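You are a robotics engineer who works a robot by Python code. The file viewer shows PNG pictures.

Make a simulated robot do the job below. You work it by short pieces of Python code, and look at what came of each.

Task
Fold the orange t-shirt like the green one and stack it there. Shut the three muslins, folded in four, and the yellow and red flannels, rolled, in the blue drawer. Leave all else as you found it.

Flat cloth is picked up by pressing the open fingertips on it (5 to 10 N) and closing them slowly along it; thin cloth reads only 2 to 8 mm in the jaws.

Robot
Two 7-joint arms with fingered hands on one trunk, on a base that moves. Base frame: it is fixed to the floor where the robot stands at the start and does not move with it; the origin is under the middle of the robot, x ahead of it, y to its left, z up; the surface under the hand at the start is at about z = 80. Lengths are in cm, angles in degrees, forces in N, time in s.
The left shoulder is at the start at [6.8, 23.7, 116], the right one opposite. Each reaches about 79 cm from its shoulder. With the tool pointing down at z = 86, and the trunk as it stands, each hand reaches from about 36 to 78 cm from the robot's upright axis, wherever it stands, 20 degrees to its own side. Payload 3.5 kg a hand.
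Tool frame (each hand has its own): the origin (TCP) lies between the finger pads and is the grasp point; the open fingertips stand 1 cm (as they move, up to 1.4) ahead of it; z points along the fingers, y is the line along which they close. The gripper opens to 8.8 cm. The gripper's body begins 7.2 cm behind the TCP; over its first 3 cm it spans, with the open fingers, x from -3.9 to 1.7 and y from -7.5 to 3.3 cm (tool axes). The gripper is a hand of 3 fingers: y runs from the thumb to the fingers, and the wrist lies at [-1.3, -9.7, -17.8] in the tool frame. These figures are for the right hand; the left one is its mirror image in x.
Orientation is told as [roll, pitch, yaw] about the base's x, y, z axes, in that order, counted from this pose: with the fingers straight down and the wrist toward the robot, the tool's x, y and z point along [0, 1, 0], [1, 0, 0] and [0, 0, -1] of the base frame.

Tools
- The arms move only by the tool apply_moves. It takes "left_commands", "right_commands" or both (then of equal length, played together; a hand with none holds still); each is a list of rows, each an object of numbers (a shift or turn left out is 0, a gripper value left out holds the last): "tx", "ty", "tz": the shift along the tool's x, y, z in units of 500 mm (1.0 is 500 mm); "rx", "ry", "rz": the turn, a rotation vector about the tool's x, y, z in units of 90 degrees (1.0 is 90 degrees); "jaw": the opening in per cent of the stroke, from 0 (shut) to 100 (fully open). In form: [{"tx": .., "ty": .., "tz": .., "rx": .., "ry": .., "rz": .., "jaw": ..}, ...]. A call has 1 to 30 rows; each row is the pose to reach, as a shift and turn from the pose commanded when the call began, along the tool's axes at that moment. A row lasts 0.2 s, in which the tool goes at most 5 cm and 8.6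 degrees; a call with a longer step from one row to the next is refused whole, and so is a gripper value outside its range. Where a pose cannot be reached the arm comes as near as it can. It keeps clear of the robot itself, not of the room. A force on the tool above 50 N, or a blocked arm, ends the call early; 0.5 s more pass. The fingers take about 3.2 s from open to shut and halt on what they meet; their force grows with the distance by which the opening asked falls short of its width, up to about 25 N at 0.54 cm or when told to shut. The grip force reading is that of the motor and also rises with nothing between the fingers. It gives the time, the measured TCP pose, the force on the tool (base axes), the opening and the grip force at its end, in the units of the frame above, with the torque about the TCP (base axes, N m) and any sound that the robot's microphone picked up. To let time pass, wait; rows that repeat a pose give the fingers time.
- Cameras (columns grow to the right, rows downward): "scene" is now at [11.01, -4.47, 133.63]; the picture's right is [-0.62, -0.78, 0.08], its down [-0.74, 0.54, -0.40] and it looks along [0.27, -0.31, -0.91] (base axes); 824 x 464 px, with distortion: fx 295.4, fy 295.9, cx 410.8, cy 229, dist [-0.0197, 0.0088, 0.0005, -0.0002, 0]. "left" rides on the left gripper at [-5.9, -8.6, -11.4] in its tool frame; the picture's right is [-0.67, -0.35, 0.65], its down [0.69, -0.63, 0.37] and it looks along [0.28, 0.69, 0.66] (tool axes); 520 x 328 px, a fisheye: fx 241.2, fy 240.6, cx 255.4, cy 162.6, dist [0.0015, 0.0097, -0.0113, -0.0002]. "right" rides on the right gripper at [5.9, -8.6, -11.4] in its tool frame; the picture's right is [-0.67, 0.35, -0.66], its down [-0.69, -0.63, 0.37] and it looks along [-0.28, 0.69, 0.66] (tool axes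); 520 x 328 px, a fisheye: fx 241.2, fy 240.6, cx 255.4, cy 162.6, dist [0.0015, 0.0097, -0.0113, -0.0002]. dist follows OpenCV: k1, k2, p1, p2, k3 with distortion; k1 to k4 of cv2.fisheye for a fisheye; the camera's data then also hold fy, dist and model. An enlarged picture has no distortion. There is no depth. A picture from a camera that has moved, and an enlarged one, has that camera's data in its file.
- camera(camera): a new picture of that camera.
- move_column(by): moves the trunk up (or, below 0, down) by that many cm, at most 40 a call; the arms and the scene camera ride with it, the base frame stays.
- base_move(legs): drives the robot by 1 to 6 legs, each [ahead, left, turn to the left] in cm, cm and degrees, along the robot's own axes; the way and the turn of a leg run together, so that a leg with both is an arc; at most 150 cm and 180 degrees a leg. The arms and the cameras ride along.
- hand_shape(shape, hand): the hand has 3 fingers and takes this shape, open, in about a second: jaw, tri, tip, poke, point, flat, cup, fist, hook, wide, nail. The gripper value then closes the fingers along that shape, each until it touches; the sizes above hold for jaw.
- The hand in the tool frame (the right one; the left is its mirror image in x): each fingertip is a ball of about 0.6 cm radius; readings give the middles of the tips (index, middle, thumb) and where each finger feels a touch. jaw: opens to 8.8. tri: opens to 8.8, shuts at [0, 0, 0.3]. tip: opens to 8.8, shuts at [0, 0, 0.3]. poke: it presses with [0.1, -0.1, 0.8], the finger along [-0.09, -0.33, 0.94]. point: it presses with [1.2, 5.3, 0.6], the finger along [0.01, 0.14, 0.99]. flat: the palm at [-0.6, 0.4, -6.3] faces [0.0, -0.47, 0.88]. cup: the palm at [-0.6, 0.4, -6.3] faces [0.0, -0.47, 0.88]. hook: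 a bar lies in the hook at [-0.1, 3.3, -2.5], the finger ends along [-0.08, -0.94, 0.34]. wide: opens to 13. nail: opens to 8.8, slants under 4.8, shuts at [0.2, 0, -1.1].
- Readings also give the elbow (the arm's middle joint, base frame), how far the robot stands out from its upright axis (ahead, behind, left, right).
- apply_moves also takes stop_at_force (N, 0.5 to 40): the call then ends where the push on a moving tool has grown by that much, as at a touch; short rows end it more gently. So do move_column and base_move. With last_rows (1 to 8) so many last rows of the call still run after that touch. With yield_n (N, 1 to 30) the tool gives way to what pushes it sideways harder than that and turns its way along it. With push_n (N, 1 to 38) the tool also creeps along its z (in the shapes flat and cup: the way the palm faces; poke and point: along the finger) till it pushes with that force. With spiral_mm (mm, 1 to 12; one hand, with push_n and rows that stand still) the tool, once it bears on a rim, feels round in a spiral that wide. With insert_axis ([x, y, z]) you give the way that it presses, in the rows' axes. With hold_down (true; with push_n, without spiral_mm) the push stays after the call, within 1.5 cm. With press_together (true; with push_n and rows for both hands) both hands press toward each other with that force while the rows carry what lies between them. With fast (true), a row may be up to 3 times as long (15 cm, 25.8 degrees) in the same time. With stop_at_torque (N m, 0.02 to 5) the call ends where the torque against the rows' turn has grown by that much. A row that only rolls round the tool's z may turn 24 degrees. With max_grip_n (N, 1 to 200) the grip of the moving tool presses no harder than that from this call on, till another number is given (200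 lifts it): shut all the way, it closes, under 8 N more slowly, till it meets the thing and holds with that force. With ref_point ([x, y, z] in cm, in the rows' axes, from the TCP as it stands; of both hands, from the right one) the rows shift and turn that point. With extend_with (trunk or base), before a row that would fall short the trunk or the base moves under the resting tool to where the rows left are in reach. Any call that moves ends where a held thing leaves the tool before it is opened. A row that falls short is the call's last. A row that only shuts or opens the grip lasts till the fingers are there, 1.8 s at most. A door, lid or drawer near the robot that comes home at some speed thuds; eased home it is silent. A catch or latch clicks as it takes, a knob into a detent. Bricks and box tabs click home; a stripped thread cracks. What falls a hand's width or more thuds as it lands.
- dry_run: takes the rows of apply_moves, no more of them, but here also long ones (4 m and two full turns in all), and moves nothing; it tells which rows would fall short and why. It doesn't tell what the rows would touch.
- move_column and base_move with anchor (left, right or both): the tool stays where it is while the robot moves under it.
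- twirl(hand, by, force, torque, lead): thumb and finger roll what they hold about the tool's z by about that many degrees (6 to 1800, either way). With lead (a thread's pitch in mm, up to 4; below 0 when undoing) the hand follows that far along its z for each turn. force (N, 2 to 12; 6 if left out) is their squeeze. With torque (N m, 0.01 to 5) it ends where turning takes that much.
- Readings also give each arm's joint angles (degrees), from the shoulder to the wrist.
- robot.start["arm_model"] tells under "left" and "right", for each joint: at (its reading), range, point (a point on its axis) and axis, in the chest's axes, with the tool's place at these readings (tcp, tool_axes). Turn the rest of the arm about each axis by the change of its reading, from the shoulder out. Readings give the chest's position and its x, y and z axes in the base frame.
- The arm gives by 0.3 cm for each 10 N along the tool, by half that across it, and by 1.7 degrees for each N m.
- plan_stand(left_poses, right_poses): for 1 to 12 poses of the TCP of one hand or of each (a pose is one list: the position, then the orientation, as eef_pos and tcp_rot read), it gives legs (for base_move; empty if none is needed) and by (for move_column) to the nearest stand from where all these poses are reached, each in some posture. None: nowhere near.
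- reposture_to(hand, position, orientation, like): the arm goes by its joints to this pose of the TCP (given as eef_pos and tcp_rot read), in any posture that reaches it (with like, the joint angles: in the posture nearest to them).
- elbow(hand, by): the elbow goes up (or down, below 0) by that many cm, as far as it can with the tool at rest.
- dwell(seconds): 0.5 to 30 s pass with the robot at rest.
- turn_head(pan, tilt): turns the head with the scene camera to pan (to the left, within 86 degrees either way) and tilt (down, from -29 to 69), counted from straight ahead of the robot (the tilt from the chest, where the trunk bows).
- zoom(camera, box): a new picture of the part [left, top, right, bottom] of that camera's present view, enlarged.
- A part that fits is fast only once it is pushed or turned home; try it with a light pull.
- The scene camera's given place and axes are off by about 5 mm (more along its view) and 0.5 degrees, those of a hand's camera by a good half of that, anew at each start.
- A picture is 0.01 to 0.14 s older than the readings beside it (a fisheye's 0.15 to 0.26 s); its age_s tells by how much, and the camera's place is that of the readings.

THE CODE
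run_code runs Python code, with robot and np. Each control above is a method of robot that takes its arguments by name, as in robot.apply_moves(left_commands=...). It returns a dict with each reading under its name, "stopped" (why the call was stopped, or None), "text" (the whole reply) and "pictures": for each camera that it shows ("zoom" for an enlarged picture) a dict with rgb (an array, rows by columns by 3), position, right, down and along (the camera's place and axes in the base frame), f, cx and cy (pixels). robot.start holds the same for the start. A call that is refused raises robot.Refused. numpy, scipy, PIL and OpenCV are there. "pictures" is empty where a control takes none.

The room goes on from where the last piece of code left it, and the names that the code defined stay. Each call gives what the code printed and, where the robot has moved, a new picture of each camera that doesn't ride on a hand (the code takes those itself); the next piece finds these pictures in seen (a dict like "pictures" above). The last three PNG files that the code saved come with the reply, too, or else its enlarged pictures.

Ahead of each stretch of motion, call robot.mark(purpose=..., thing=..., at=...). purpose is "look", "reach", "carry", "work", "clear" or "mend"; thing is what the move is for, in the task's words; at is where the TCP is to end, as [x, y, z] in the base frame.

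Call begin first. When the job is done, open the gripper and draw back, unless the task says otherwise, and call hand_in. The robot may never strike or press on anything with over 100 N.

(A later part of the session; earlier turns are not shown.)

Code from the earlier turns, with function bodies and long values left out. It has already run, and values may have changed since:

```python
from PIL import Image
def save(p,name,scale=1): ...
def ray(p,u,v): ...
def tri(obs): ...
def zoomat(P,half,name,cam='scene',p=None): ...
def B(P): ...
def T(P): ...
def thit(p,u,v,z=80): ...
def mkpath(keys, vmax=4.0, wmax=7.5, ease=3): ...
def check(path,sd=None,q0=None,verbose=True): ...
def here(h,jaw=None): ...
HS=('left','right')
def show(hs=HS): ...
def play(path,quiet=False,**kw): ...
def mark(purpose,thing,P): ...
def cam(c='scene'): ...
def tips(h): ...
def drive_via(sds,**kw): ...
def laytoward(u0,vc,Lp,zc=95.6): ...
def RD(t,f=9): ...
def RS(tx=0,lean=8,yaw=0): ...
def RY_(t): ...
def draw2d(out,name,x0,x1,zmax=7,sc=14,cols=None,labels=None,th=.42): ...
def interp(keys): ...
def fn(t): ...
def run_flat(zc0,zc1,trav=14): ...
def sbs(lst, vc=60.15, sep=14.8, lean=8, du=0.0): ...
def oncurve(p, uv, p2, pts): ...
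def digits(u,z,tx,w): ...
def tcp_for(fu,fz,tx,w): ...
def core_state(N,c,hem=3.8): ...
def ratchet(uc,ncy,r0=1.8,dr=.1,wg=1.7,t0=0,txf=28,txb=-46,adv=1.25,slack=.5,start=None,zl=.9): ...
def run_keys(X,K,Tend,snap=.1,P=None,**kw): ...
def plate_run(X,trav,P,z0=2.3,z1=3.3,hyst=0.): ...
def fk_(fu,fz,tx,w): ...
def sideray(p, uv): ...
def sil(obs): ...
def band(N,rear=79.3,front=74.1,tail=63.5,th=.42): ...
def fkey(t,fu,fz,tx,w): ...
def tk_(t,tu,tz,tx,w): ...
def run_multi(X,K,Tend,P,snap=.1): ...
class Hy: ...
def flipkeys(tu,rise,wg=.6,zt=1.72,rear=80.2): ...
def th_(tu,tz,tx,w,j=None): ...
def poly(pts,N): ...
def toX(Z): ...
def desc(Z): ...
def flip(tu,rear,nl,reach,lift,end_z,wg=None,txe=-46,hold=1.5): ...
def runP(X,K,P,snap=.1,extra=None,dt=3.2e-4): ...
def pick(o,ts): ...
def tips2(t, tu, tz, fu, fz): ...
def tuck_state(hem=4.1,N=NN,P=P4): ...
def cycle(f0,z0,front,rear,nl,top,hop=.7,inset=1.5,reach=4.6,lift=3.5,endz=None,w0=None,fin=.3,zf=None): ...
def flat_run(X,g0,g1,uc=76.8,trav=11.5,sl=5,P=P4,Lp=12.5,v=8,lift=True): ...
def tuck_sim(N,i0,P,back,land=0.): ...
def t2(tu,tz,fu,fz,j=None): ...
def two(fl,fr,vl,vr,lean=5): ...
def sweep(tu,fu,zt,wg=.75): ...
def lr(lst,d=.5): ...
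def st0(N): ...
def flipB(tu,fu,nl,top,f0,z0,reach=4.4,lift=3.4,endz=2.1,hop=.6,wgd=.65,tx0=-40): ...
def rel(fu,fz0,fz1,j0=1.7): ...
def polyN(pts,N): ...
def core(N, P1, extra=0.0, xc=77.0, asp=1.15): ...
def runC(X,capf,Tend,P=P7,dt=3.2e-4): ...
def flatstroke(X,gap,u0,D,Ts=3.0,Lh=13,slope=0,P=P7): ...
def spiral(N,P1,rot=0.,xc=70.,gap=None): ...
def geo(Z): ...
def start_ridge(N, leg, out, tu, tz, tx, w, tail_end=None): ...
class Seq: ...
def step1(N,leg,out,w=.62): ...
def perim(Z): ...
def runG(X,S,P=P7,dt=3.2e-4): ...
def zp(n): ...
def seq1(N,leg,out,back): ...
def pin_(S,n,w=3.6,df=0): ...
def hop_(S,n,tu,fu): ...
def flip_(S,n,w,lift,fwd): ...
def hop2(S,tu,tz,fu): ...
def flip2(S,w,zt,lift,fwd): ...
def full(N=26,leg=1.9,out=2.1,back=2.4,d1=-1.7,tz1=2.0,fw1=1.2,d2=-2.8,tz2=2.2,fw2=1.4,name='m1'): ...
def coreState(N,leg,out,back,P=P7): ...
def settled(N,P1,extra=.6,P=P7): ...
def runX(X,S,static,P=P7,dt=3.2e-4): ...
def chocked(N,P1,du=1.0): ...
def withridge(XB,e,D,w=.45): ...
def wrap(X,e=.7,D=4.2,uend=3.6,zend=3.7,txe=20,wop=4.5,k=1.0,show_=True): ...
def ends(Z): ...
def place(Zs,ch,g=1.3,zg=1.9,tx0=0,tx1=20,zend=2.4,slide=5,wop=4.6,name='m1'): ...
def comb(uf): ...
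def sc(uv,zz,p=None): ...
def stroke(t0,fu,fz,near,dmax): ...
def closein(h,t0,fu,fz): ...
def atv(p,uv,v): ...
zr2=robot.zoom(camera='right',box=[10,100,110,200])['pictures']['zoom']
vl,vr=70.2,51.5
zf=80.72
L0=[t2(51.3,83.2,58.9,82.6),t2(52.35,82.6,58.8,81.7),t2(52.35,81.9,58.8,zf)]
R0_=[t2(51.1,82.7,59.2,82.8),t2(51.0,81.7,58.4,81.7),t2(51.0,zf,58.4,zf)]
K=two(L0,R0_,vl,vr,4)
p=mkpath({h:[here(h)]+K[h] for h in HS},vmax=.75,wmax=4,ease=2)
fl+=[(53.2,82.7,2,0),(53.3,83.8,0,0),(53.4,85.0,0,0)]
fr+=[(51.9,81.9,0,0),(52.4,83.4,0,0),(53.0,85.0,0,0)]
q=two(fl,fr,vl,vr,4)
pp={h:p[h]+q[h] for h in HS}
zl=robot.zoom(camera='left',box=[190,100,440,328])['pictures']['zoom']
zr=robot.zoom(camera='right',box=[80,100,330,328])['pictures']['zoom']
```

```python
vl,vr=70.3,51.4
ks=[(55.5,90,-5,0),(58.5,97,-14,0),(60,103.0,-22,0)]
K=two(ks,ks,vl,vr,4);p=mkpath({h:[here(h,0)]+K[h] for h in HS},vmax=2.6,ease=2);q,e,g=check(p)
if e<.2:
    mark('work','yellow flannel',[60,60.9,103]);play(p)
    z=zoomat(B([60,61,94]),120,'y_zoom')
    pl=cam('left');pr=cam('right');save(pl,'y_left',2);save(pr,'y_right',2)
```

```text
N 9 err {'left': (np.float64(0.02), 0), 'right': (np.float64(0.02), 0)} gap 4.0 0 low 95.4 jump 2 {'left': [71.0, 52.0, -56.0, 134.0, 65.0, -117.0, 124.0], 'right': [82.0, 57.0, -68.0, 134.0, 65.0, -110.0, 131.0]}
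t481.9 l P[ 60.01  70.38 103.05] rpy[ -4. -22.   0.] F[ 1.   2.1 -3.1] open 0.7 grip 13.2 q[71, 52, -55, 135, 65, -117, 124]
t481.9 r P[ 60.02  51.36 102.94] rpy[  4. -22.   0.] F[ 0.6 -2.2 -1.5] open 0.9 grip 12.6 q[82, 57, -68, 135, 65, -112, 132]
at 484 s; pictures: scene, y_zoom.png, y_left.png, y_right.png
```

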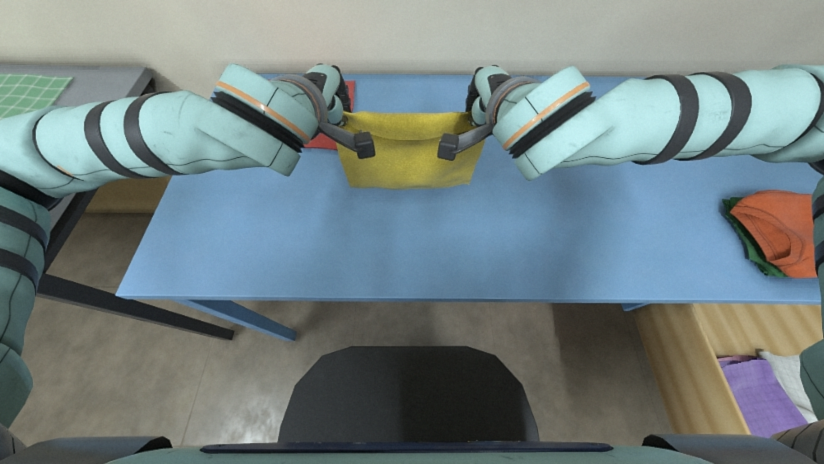

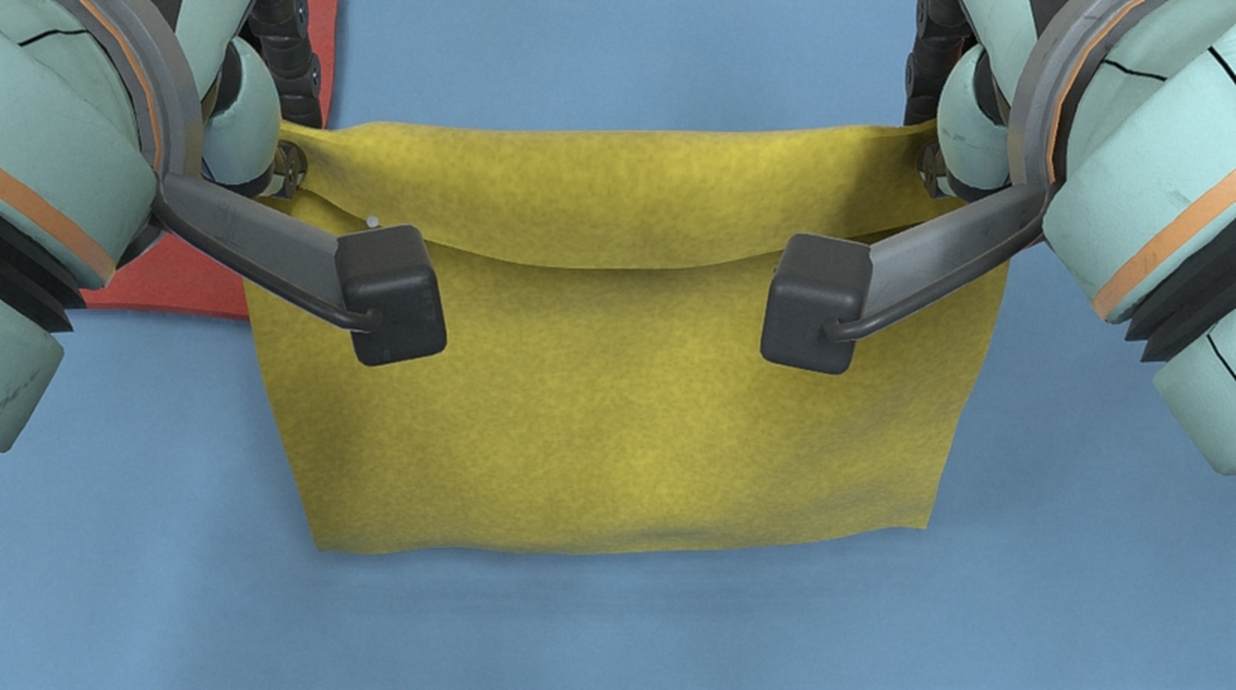

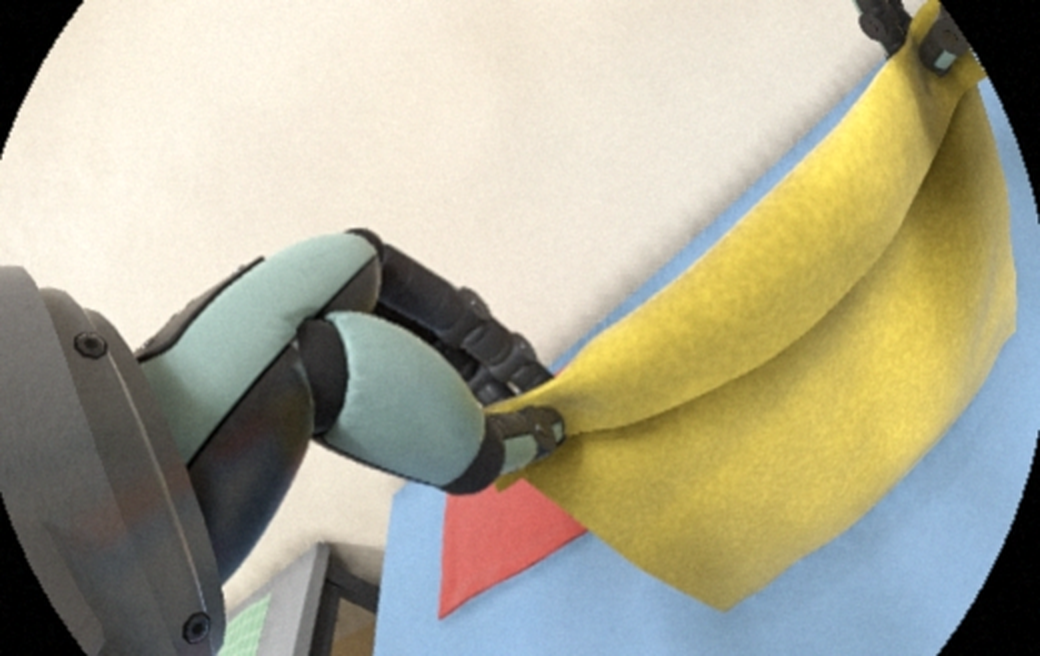

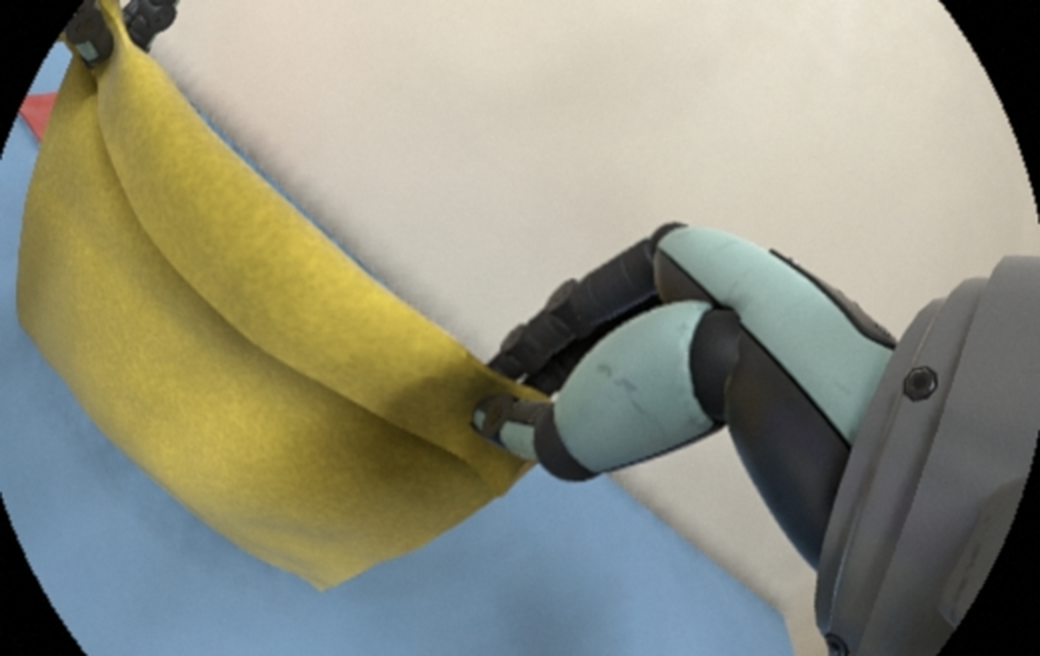

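```python
hemR=np.array([(98,80),(105,150),(135,220),(190,285),(270,352),(350,398),(420,437),(490,485)])/2
hemL=np.array([(565,434),(620,427),(700,398),(790,347),(870,270),(915,195),(950,120)])/2
for uv in ((310,190),(370,220),(470,255),(620,268),(760,255),(900,228)):
    print('hem',uv,oncurve(z,np.array(uv)/1.5,pr,hemR),oncurve(z,np.array(uv)/1.5,pl,hemL))
topR=np.array([(125,30),(170,75),(230,150),(320,240),(400,305),(480,360)])/2
for uv in ((380,123),(500,130),(620,130),(800,128)): print('top',oncurve(z,np.array(uv)/1.5,pr,topR))
print('corners',T(tri([(pl,727/2,610/2),(pr,20/2,322/2)])),T(tri([(pl,1015/2,328/2),(pr,322/2,590/2)])),T(tri([(z,318/1.5,549/1.5),(pl,727/2,610/2)])),T(tri([(z,927/1.5,527/1.5),(pr,322/2,590/2)])))
print('red near edge',[np.round(thit(pl,a/2,b/2,80.1),1) for a,b in ((440,618),(500,580),(583,533))])
for h in HS: print(h,np.round(tips(h),2).tolist())
```

```text
hem (310, 190) (array([62.2, 70.9, 98.8]), np.float64(0.1)) (array([ 58.6,  69.9, 102.2]), np.float64(5.0))
hem (370, 220) (array([62.9, 69.3, 96.9]), np.float64(0.1)) (array([ 55. ,  67.5, 104.6]), np.float64(0.0))
hem (470, 255) (array([72. , 67.4, 86.1]), np.float64(3.9)) (array([ 53.5,  64.7, 104.8]), np.float64(0.2))
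hem (620, 268) (array([ 57.3,  60.9, 100.5]), np.float64(9.3)) (array([65. , 61. , 92.6]), np.float64(0.0))
hem (760, 255) (array([ 49.4,  57.7, 109.1]), np.float64(0.2)) (array([58.8, 56.6, 99.5]), np.float64(0.1))
hem (900, 228) (array([ 53.4,  53.8, 106. ]), np.float64(0.2)) (array([ 59.1,  52.4, 100.3]), np.float64(0.1))
top (array([ 58.1,  67.4, 105. ]), np.float64(0.1))
top (array([ 57.6,  64.1, 105.3]), np.float64(0.2))
top (array([ 58.6,  60.9, 104.4]), np.float64(0.2))
top (array([ 58.6,  55.9, 104.6]), np.float64(0.3))
corners [59.58390424 72.04141887 85.52839617] [60.19521915 48.89430569 85.43342288] [61.77718024 74.08882221 78.77863807] [66.68534792 45.74422142 74.20477405]
red near edge [array([ 74.9, 101.9,  80.1]), array([75.5, 92.8, 80.1]), array([74.9, 82.4, 80.1])]
left [[61.02, 69.89, 103.03], [61.07, 71.24, 103.11], [59.57, 70.25, 102.7]]
right [[61.16, 51.82, 103.13], [61.16, 50.49, 103.11], [59.75, 51.42, 102.76]]
at 484 s; pictures: none, as the robot has not moved
```

```python
mark('carry','yellow flannel',[57.5,89.6,103])
drive_via([(9.0,89.3,0)]);show()
s=cam('scene');z=zoomat(B([60,89.5,90]),130,'y_zoom')
pl=cam('left');pr=cam('right');save(pl,'y_left',2);save(pr,'y_right',2)
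```

```text
stand [ 8.94 89.39  0.7 ] [52.0, 26.0, 47.0, 46.0]
t486.5 l P[ 57.29  99.27 102.96] rpy[ -4. -22.   0.] F[-0.5  0.1 -2.3] open 0.7 grip 12.4 q[71, 52, -55, 135, 65, -117, 124]
t486.5 r P[ 57.35  80.35 102.98] rpy[  4. -22.   0.] F[ 0.2 -0.6 -1.6] open 0.9 grip 13.1 q[82, 56, -68, 135, 66, -112, 132]
at 488 s; pictures: scene, y_zoom.png, y_left.png, y_right.png
```

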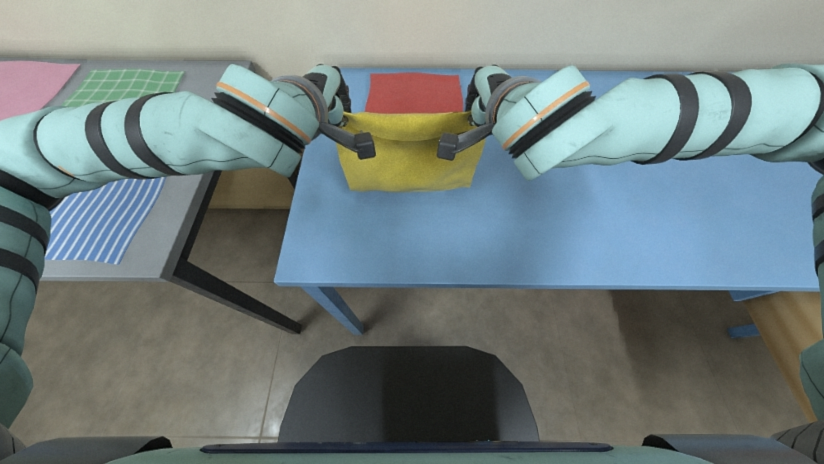

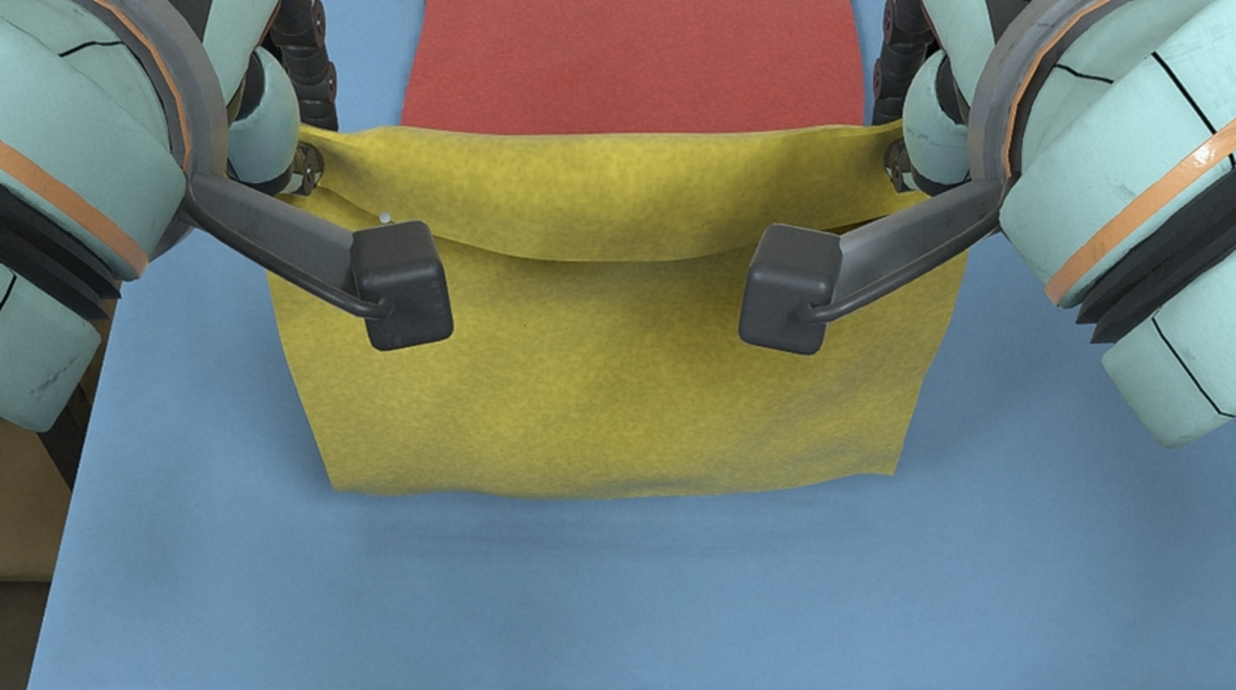

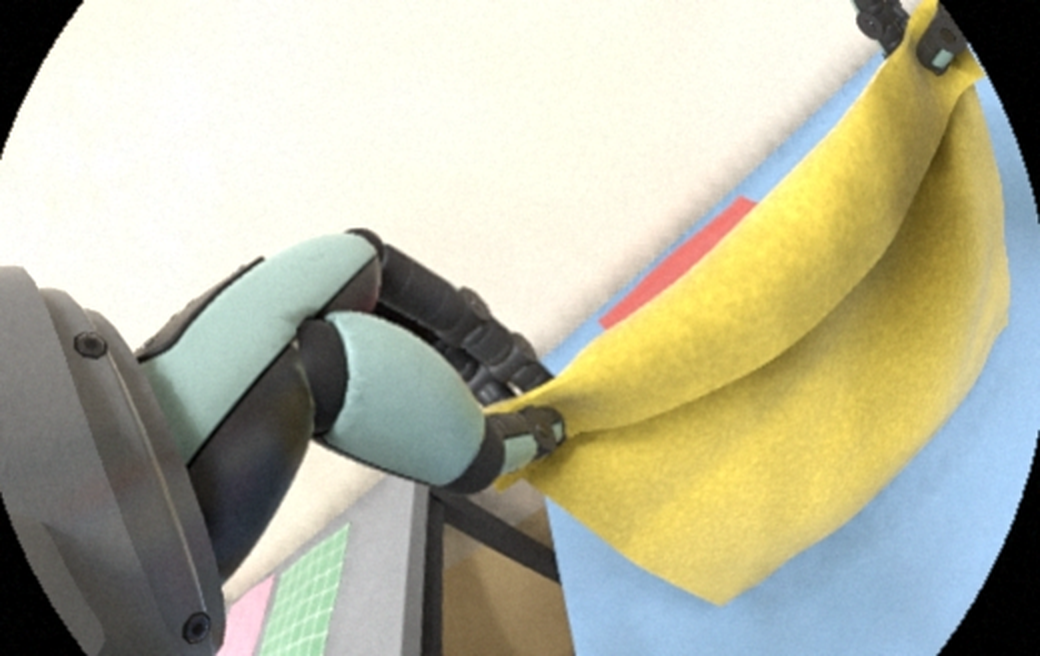

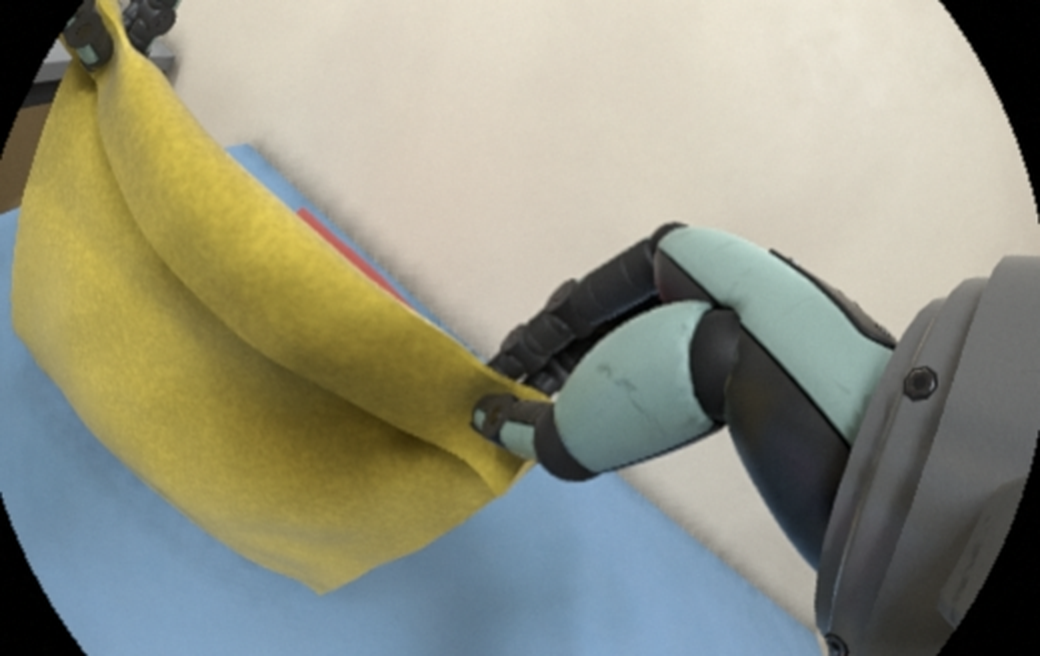

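```python
vc=89.7
ks=[(57.8,100.6,-26,18.95,4),(61.5,97.2,-32,19.1,3),(67,92.2,-39,19.3,2),(72.5,87.2,-43,19.35,2),(76.4,84.2,-45,19.35,2)]
K={h:[here(h,0)]+[(np.array([u,vc+(sp/2 if h=='left' else -sp/2),z_]),RS(tx,ln)[h],0) for u,z_,tx,sp,ln in ks] for h in HS}
p=mkpath(K,vmax=2.2,ease=2);q,e,g=check(p)
if e<.2 and g>1:
    mark('work','yellow flannel',[76.4,vc,84.2]);play(p)
    z=zoomat(B([72,vc,82]),75,'y_zoom')
    zl=robot.zoom(camera='left',box=[200,0,520,328])['pictures']['zoom'];save(zl,'zl',1.6)
    zr=robot.zoom(camera='right',box=[0,0,320,328])['pictures']['zoom'];save(zr,'zr',1.6)
```

```text
N 14 err {'left': (np.float64(0.01), 1), 'right': (np.float64(0.01), 1)} gap 3.7 7 low 84.0 jump 10 {'left': [65.0, 32.0, -81.0, 74.0, -9.0, -66.0, 132.0], 'right': [71.0, 33.0, -91.0, 75.0, -3.0, -71.0, 141.0]}
t490.8 l P[76.36 99.23 84.25] rpy[ -2. -45.   0.] F[ 1.5  1.5 -0.2] open 0.7 grip 13.4 q[65, 33, -81, 76, -9, -67, 132]
t490.8 r P[76.38 79.91 84.23] rpy[  2. -45.  -0.] F[-0.1 -0.7 -1.5] open 0.9 grip 12.6 q[71, 34, -91, 76, -2, -72, 140]
at 491 s; pictures: scene, y_zoom.png, zl.png, zr.png
```

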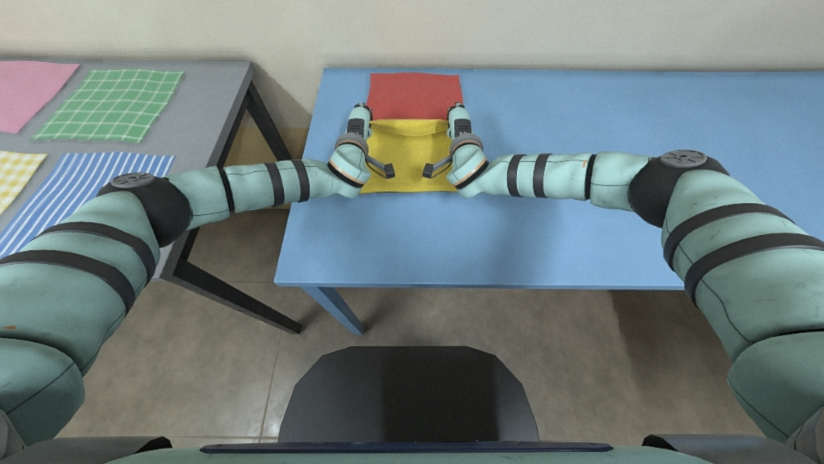

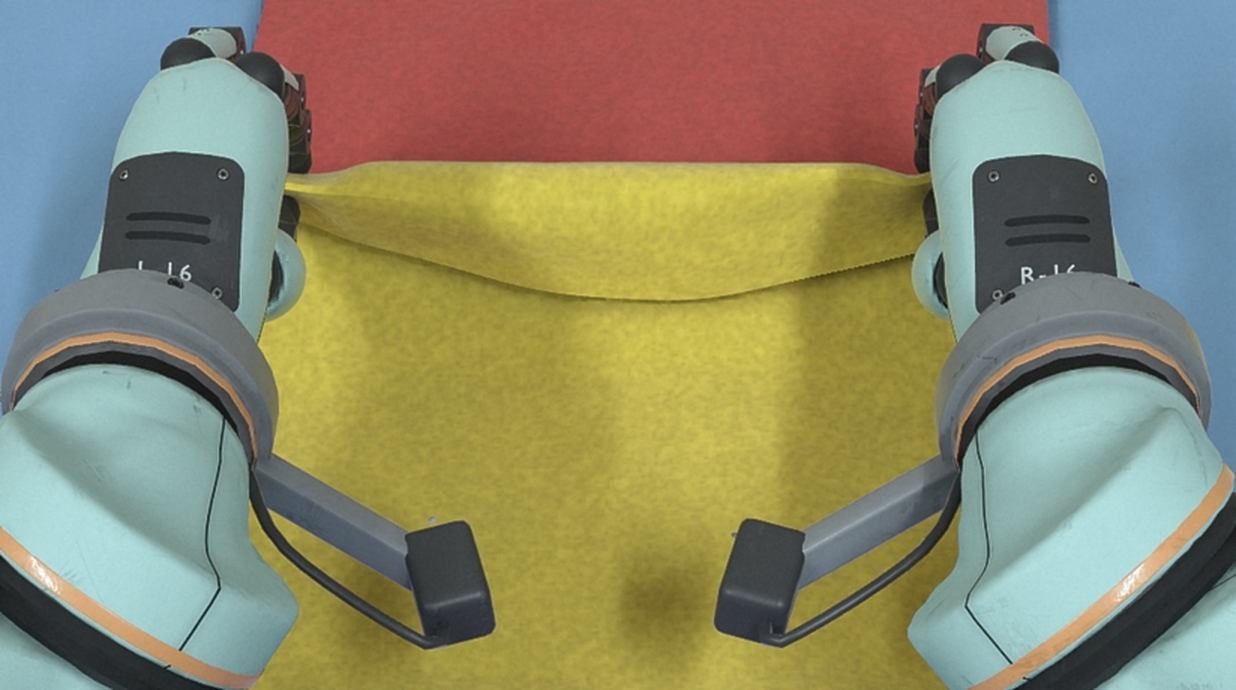

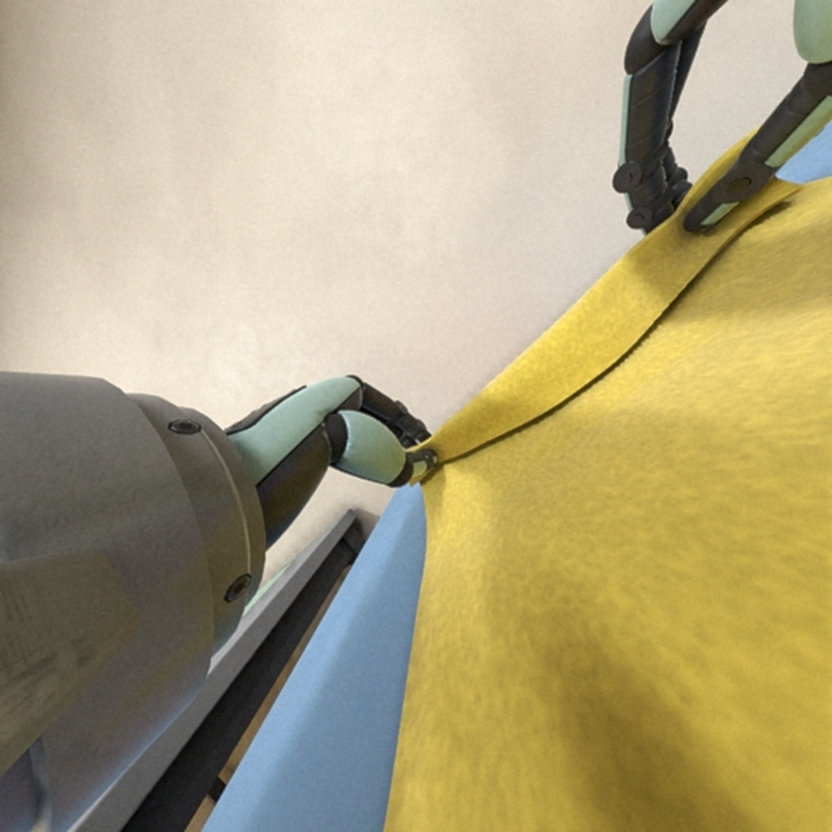

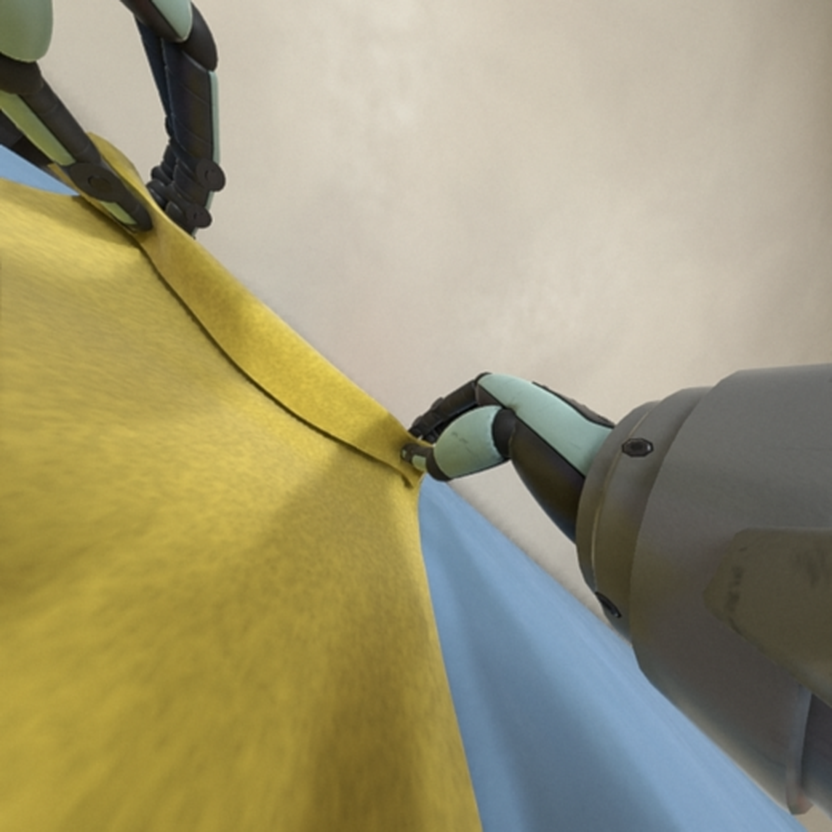

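```python
def fixs(p,d=(.95,-.35,0)):
    q=dict(p);q['position']=np.array(p['position'])+(B(np.array(d))-B(np.zeros(3)));return q
zc=fixs(z)
hemL=np.array([(440,461),(500,437),(560,405),(610,368),(655,322),(700,268),(740,230)])/1.6
hemR=np.array([(135,240),(165,282),(205,335),(245,378),(300,420),(360,453),(400,474)])/1.6
for uv in ((310,228),(400,255),(500,283),(630,300),(740,293),(830,273),(905,255)):
    print('hem',uv,oncurve(zc,np.array(uv)/1.5,zl,hemL),oncurve(zc,np.array(uv)/1.5,zr,hemR))
topL=np.array([(432,437),(500,373),(570,308),(645,237)])/1.6;topR=np.array([(197,240),(260,300),(330,360),(410,430)])/1.6
for uv in ((400,162),(630,163),(850,164)): print('top',oncurve(zc,np.array(uv)/1.5,zl,topL),oncurve(zc,np.array(uv)/1.5,zr,topR))
for h in HS: print(h,np.round(tips(h),2).tolist())
print(T(zl['position']))
s=fixs(cam('scene'));print('tail end',[np.round(thit(s,a,b,80.2),1) for a,b in ((365,193),(410,192),(455,192))])
```

```text
hem (310, 228) (array([77.1, 98.4, 82.4]), np.float64(0.4)) (array([76.8, 98.4, 82.7]), np.float64(0.1))
hem (400, 255) (array([76.7, 95.8, 81.8]), np.float64(0.1)) (array([76.4, 95.8, 82.1]), np.float64(0.3))
hem (500, 283) (array([76.2, 92.9, 81.2]), np.float64(0.6)) (array([75.8, 92.8, 81.6]), np.float64(0.3))
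hem (630, 300) (array([76. , 89. , 80.7]), np.float64(0.2)) (array([75.3, 89. , 81.4]), np.float64(0.3))
hem (740, 293) (array([76.3, 85.7, 80.7]), np.float64(0.1)) (array([75.4, 85.8, 81.6]), np.float64(0.0))
hem (830, 273) (array([77. , 83. , 80.8]), np.float64(0.1)) (array([75.9, 83.1, 81.9]), np.float64(0.2))
hem (905, 255) (array([77.4, 80.8, 81.2]), np.float64(0.2)) (array([76.4, 80.9, 82.2]), np.float64(0.1))
top (array([77.4, 95.6, 84.6]), np.float64(0.1)) (array([76.7, 95.5, 85.2]), np.float64(0.5))
top (array([77.3, 89. , 84.7]), np.float64(0.5)) (array([76.6, 89. , 85.3]), np.float64(0.1))
top (array([77.1, 82.8, 84.9]), np.float64(0.1)) (array([76.4, 82.8, 85.6]), np.float64(1.0))
left [[77.34, 98.72, 84.68], [77.28, 100.16, 84.84], [76.09, 99.12, 83.75]]
right [[77.45, 80.42, 84.72], [77.33, 78.94, 84.87], [76.15, 80.01, 83.93]]
[61.99831231 93.82581185 86.46      ]
tail end [array([59.7, 99.2, 80.2]), array([60.1, 89.3, 80.2]), array([60.1, 79.5, 80.2])]
at 491 s; pictures: none, as the robot has not moved
```

```python
vl,vr=vc+19.35/2-.1,vc-19.35/2-.1
ks=[(76.35,83.5,-45,0),(75.7,83.35,-45,0),(74.9,83.25,-45.5,0),(74.1,82.9,-46,0),(73.5,82.4,-46,0),(73.1,81.95,-46,0)]
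p=two(ks,ks,vl,vr,2);q,e,g=check(p)
mark('work','yellow flannel',[73.1,vc,82]);play(p)
z=zoomat(B([72,vc,82]),70,'y_zoom')
zl=robot.zoom(camera='left',box=[220,30,480,290])['pictures']['zoom'];save(zl,'zl',1.6)
zr=robot.zoom(camera='right',box=[40,30,300,290])['pictures']['zoom'];save(zr,'zr',1.6)
```

```text
N 6 err {'left': (np.float64(0.02), 3), 'right': (np.float64(0.02), 3)} gap 3.8 5 low 81.5 jump 2 {'left': [60.0, 33.0, -82.0, 79.0, -13.0, -72.0, 135.0], 'right': [66.0, 34.0, -91.0, 80.0, -6.0, -77.0, 144.0]}
t492.4 l P[73.13 99.27 81.87] rpy[ -2. -46.  -0.] F[1.3 0.8 0.4] open 0.7 grip 13.2 q[60, 33, -81, 80, -13, -72, 135]
t492.4 r P[73.08 79.92 81.86] rpy[  2. -46.   0.] F[-1.1  0.7 -0.1] open 0.9 grip 13.2 q[66, 34, -92, 80, -6, -78, 144]
at 492 s; pictures: scene, y_zoom.png, zl.png, zr.png
```

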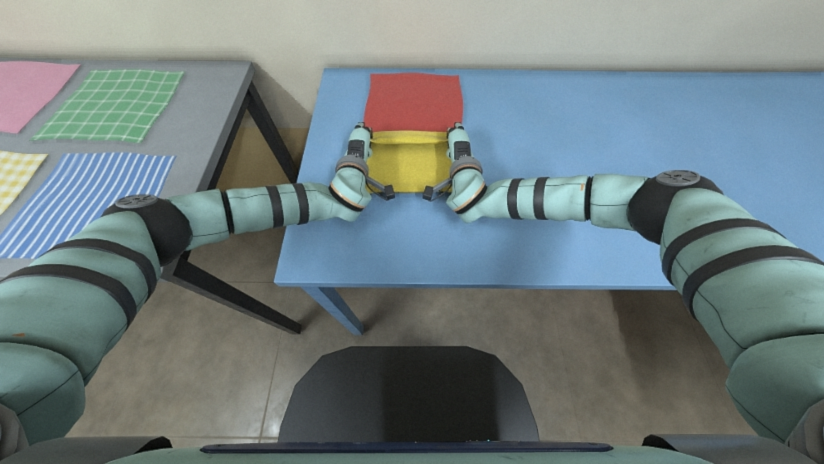

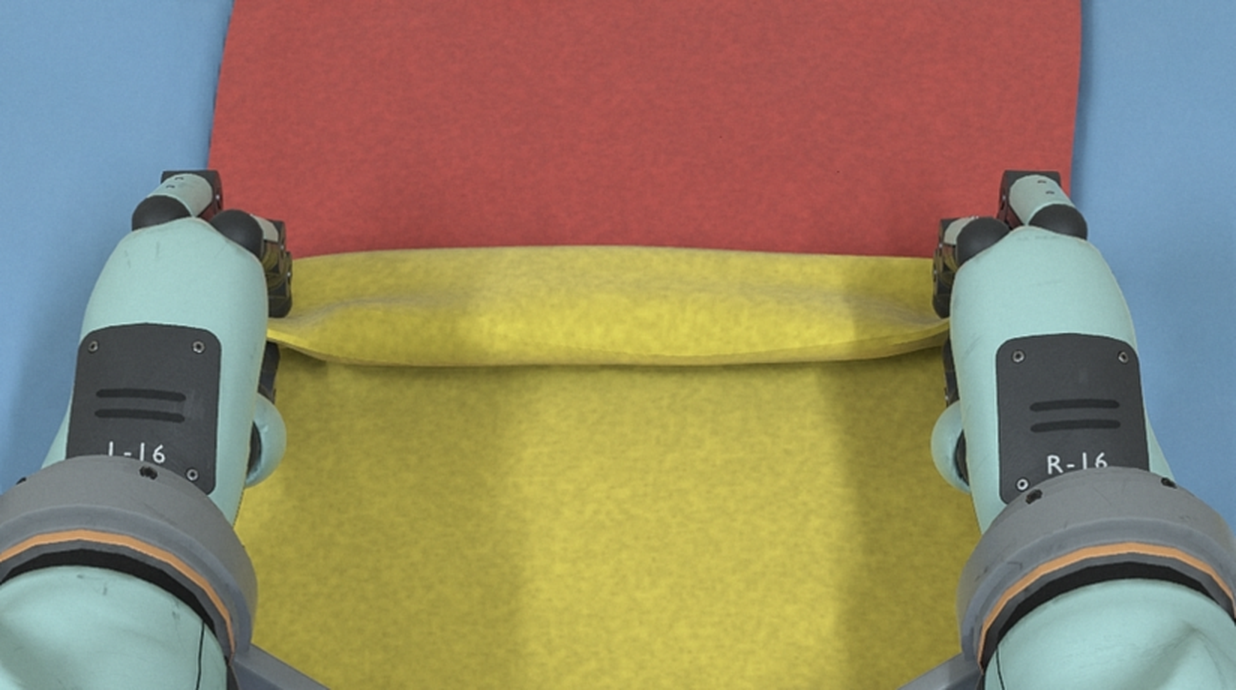

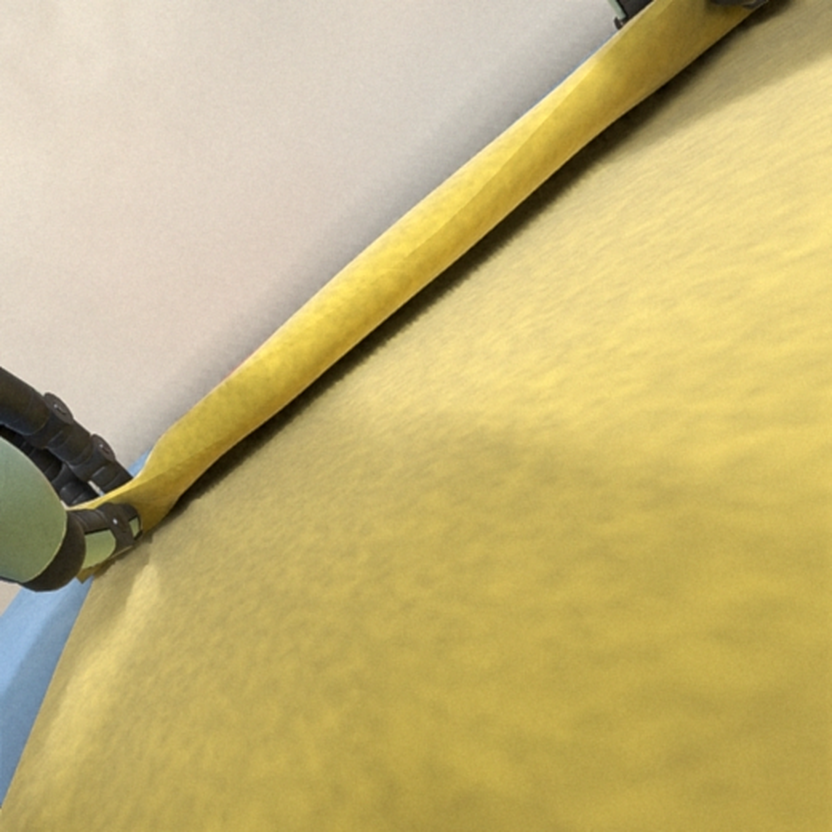

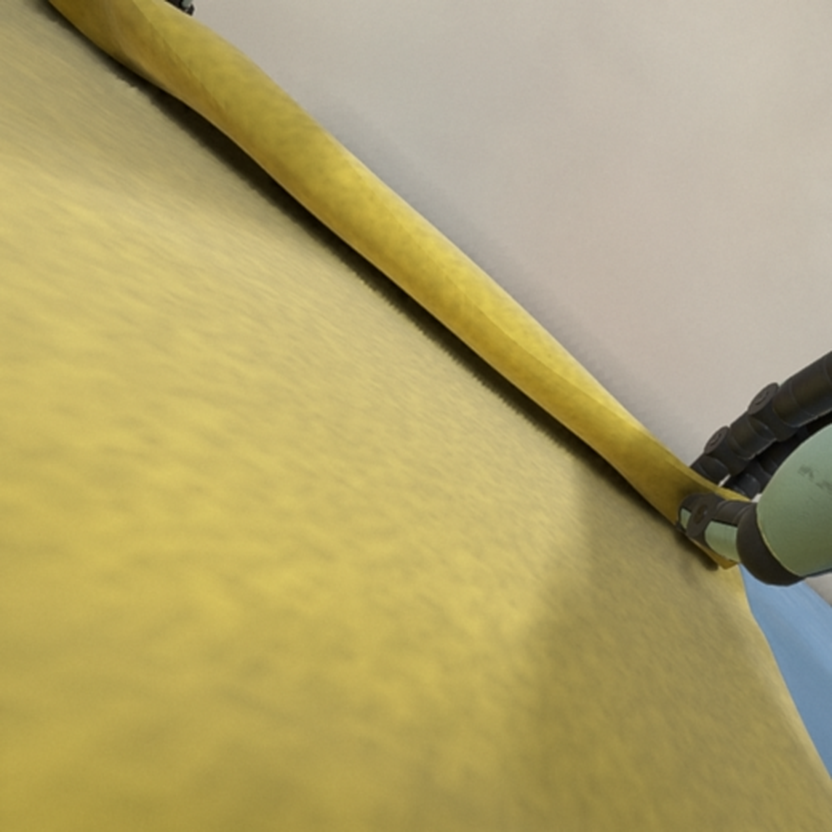

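```python
zc=fixs(z)
print('near',[np.round(thit(zc,a/1.5,b/1.5,81.2),1) for a,b in ((350,363),(600,366),(850,360))],'far',[np.round(thit(zc,a/1.5,b/1.5,81.9),1) for a,b in ((310,258),(600,246),(920,258))])
a1=robot.zoom(camera='left',box=[235,185,295,245])['pictures']['zoom'];a2=robot.zoom(camera='right',box=[225,185,285,245])['pictures']['zoom']
b1=robot.zoom(camera='left',box=[400,0,500,100])['pictures']['zoom'];b2=robot.zoom(camera='right',box=[20,0,120,100])['pictures']['zoom']
Image.fromarray(np.vstack([np.hstack([a1['rgb'],a2['rgb']]),np.hstack([b1['rgb'],b2['rgb']])])).save('ya.png')
```

```text
near [array([73. , 96.6, 81.2]), array([73. , 89.8, 81.2]), array([73.3, 83.1, 81.2])] far [array([76.2, 97.8, 81.9]), array([76.7, 89.9, 81.9]), array([76.3, 81.1, 81.9])]
at 492 s; pictures: ya.png
```

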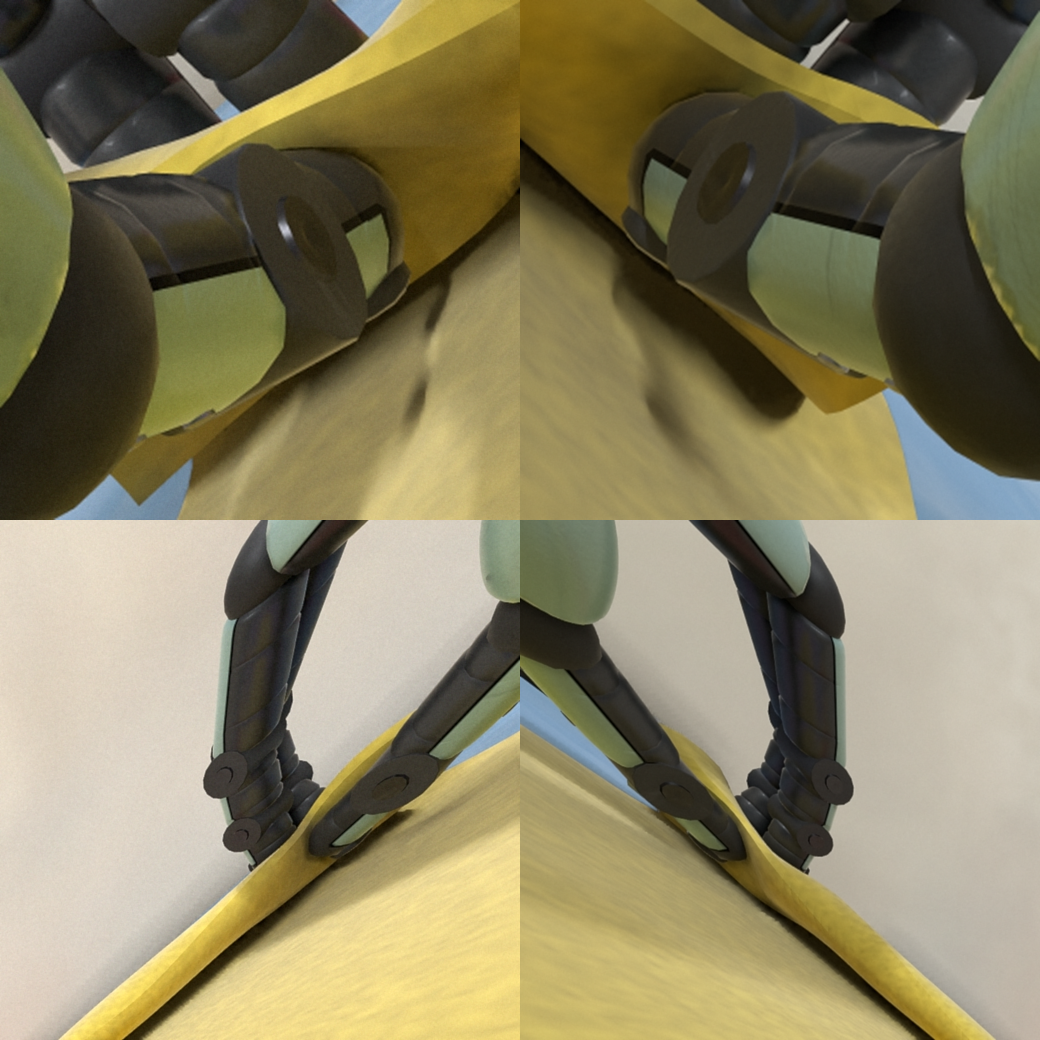

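```python
for h in HS: print(h,np.round(tips(h),2).tolist())
tu,tz=72.85,81.35
ks=[th_(tu,tz,-46,1.3,7.5),th_(tu,tz,-46,1.85,7.5),th_(tu,tz,-46,2.1,2.1),th_(tu,tz,-46,2.1,2.1)];print(np.round(ks,2))
p=two(ks,ks,vl,vr,2)
mark('clear','yellow flannel',[ks[-1][0],vc,ks[-1][1]]);play(p)
for h in HS: print(h,np.round(tips(h),2).tolist())
z=zoomat(B([72,vc,82]),70,'y_zoom')
a1=robot.zoom(camera='left',box=[225,165,325,265])['pictures']['zoom'];a2=robot.zoom(camera='right',box=[195,165,295,265])['pictures']['zoom']
b1=robot.zoom(camera='left',box=[400,0,500,100])['pictures']['zoom'];b2=robot.zoom(camera='right',box=[20,0,120,100])['pictures']['zoom']
Image.fromarray(np.vstack([np.hstack([a1['rgb'],a2['rgb']]),np.hstack([b1['rgb'],b2['rgb']])])).save('ya.png')
```

```text
left [[74.11, 98.75, 82.32], [74.04, 100.19, 82.48], [72.87, 99.15, 81.37]]
right [[74.13, 80.44, 82.38], [74.09, 79.08, 82.48], [72.85, 80.02, 81.55]]
[[ 73.52  82.44 -46.     7.5 ]
 [ 73.72  82.63 -46.     7.5 ]
 [ 73.81  82.71 -46.     2.1 ]
 [ 73.81  82.71 -46.     2.1 ]]
t493.6 l P[73.83 99.29 82.76] rpy[ -2. -46.  -0.] F[ 1.4  2.3 -1. ] open 2.25 grip 0.1 q[60, 34, -80, 80, -12, -71, 134]
t493.6 r P[73.86 79.94 82.76] rpy[  2. -46.  -0.] F[-1.6  0.4 -2. ] open 2.3 grip 0.1 q[67, 34, -91, 80, -4, -77, 142]
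left [[75.32, 98.81, 83.66], [75.34, 100.26, 83.74], [72.85, 99.3, 81.37]]
right [[75.25, 80.45, 83.8], [75.29, 79.07, 83.6], [72.79, 80.0, 81.44]]
at 494 s; pictures: scene, y_zoom.png, ya.png
```

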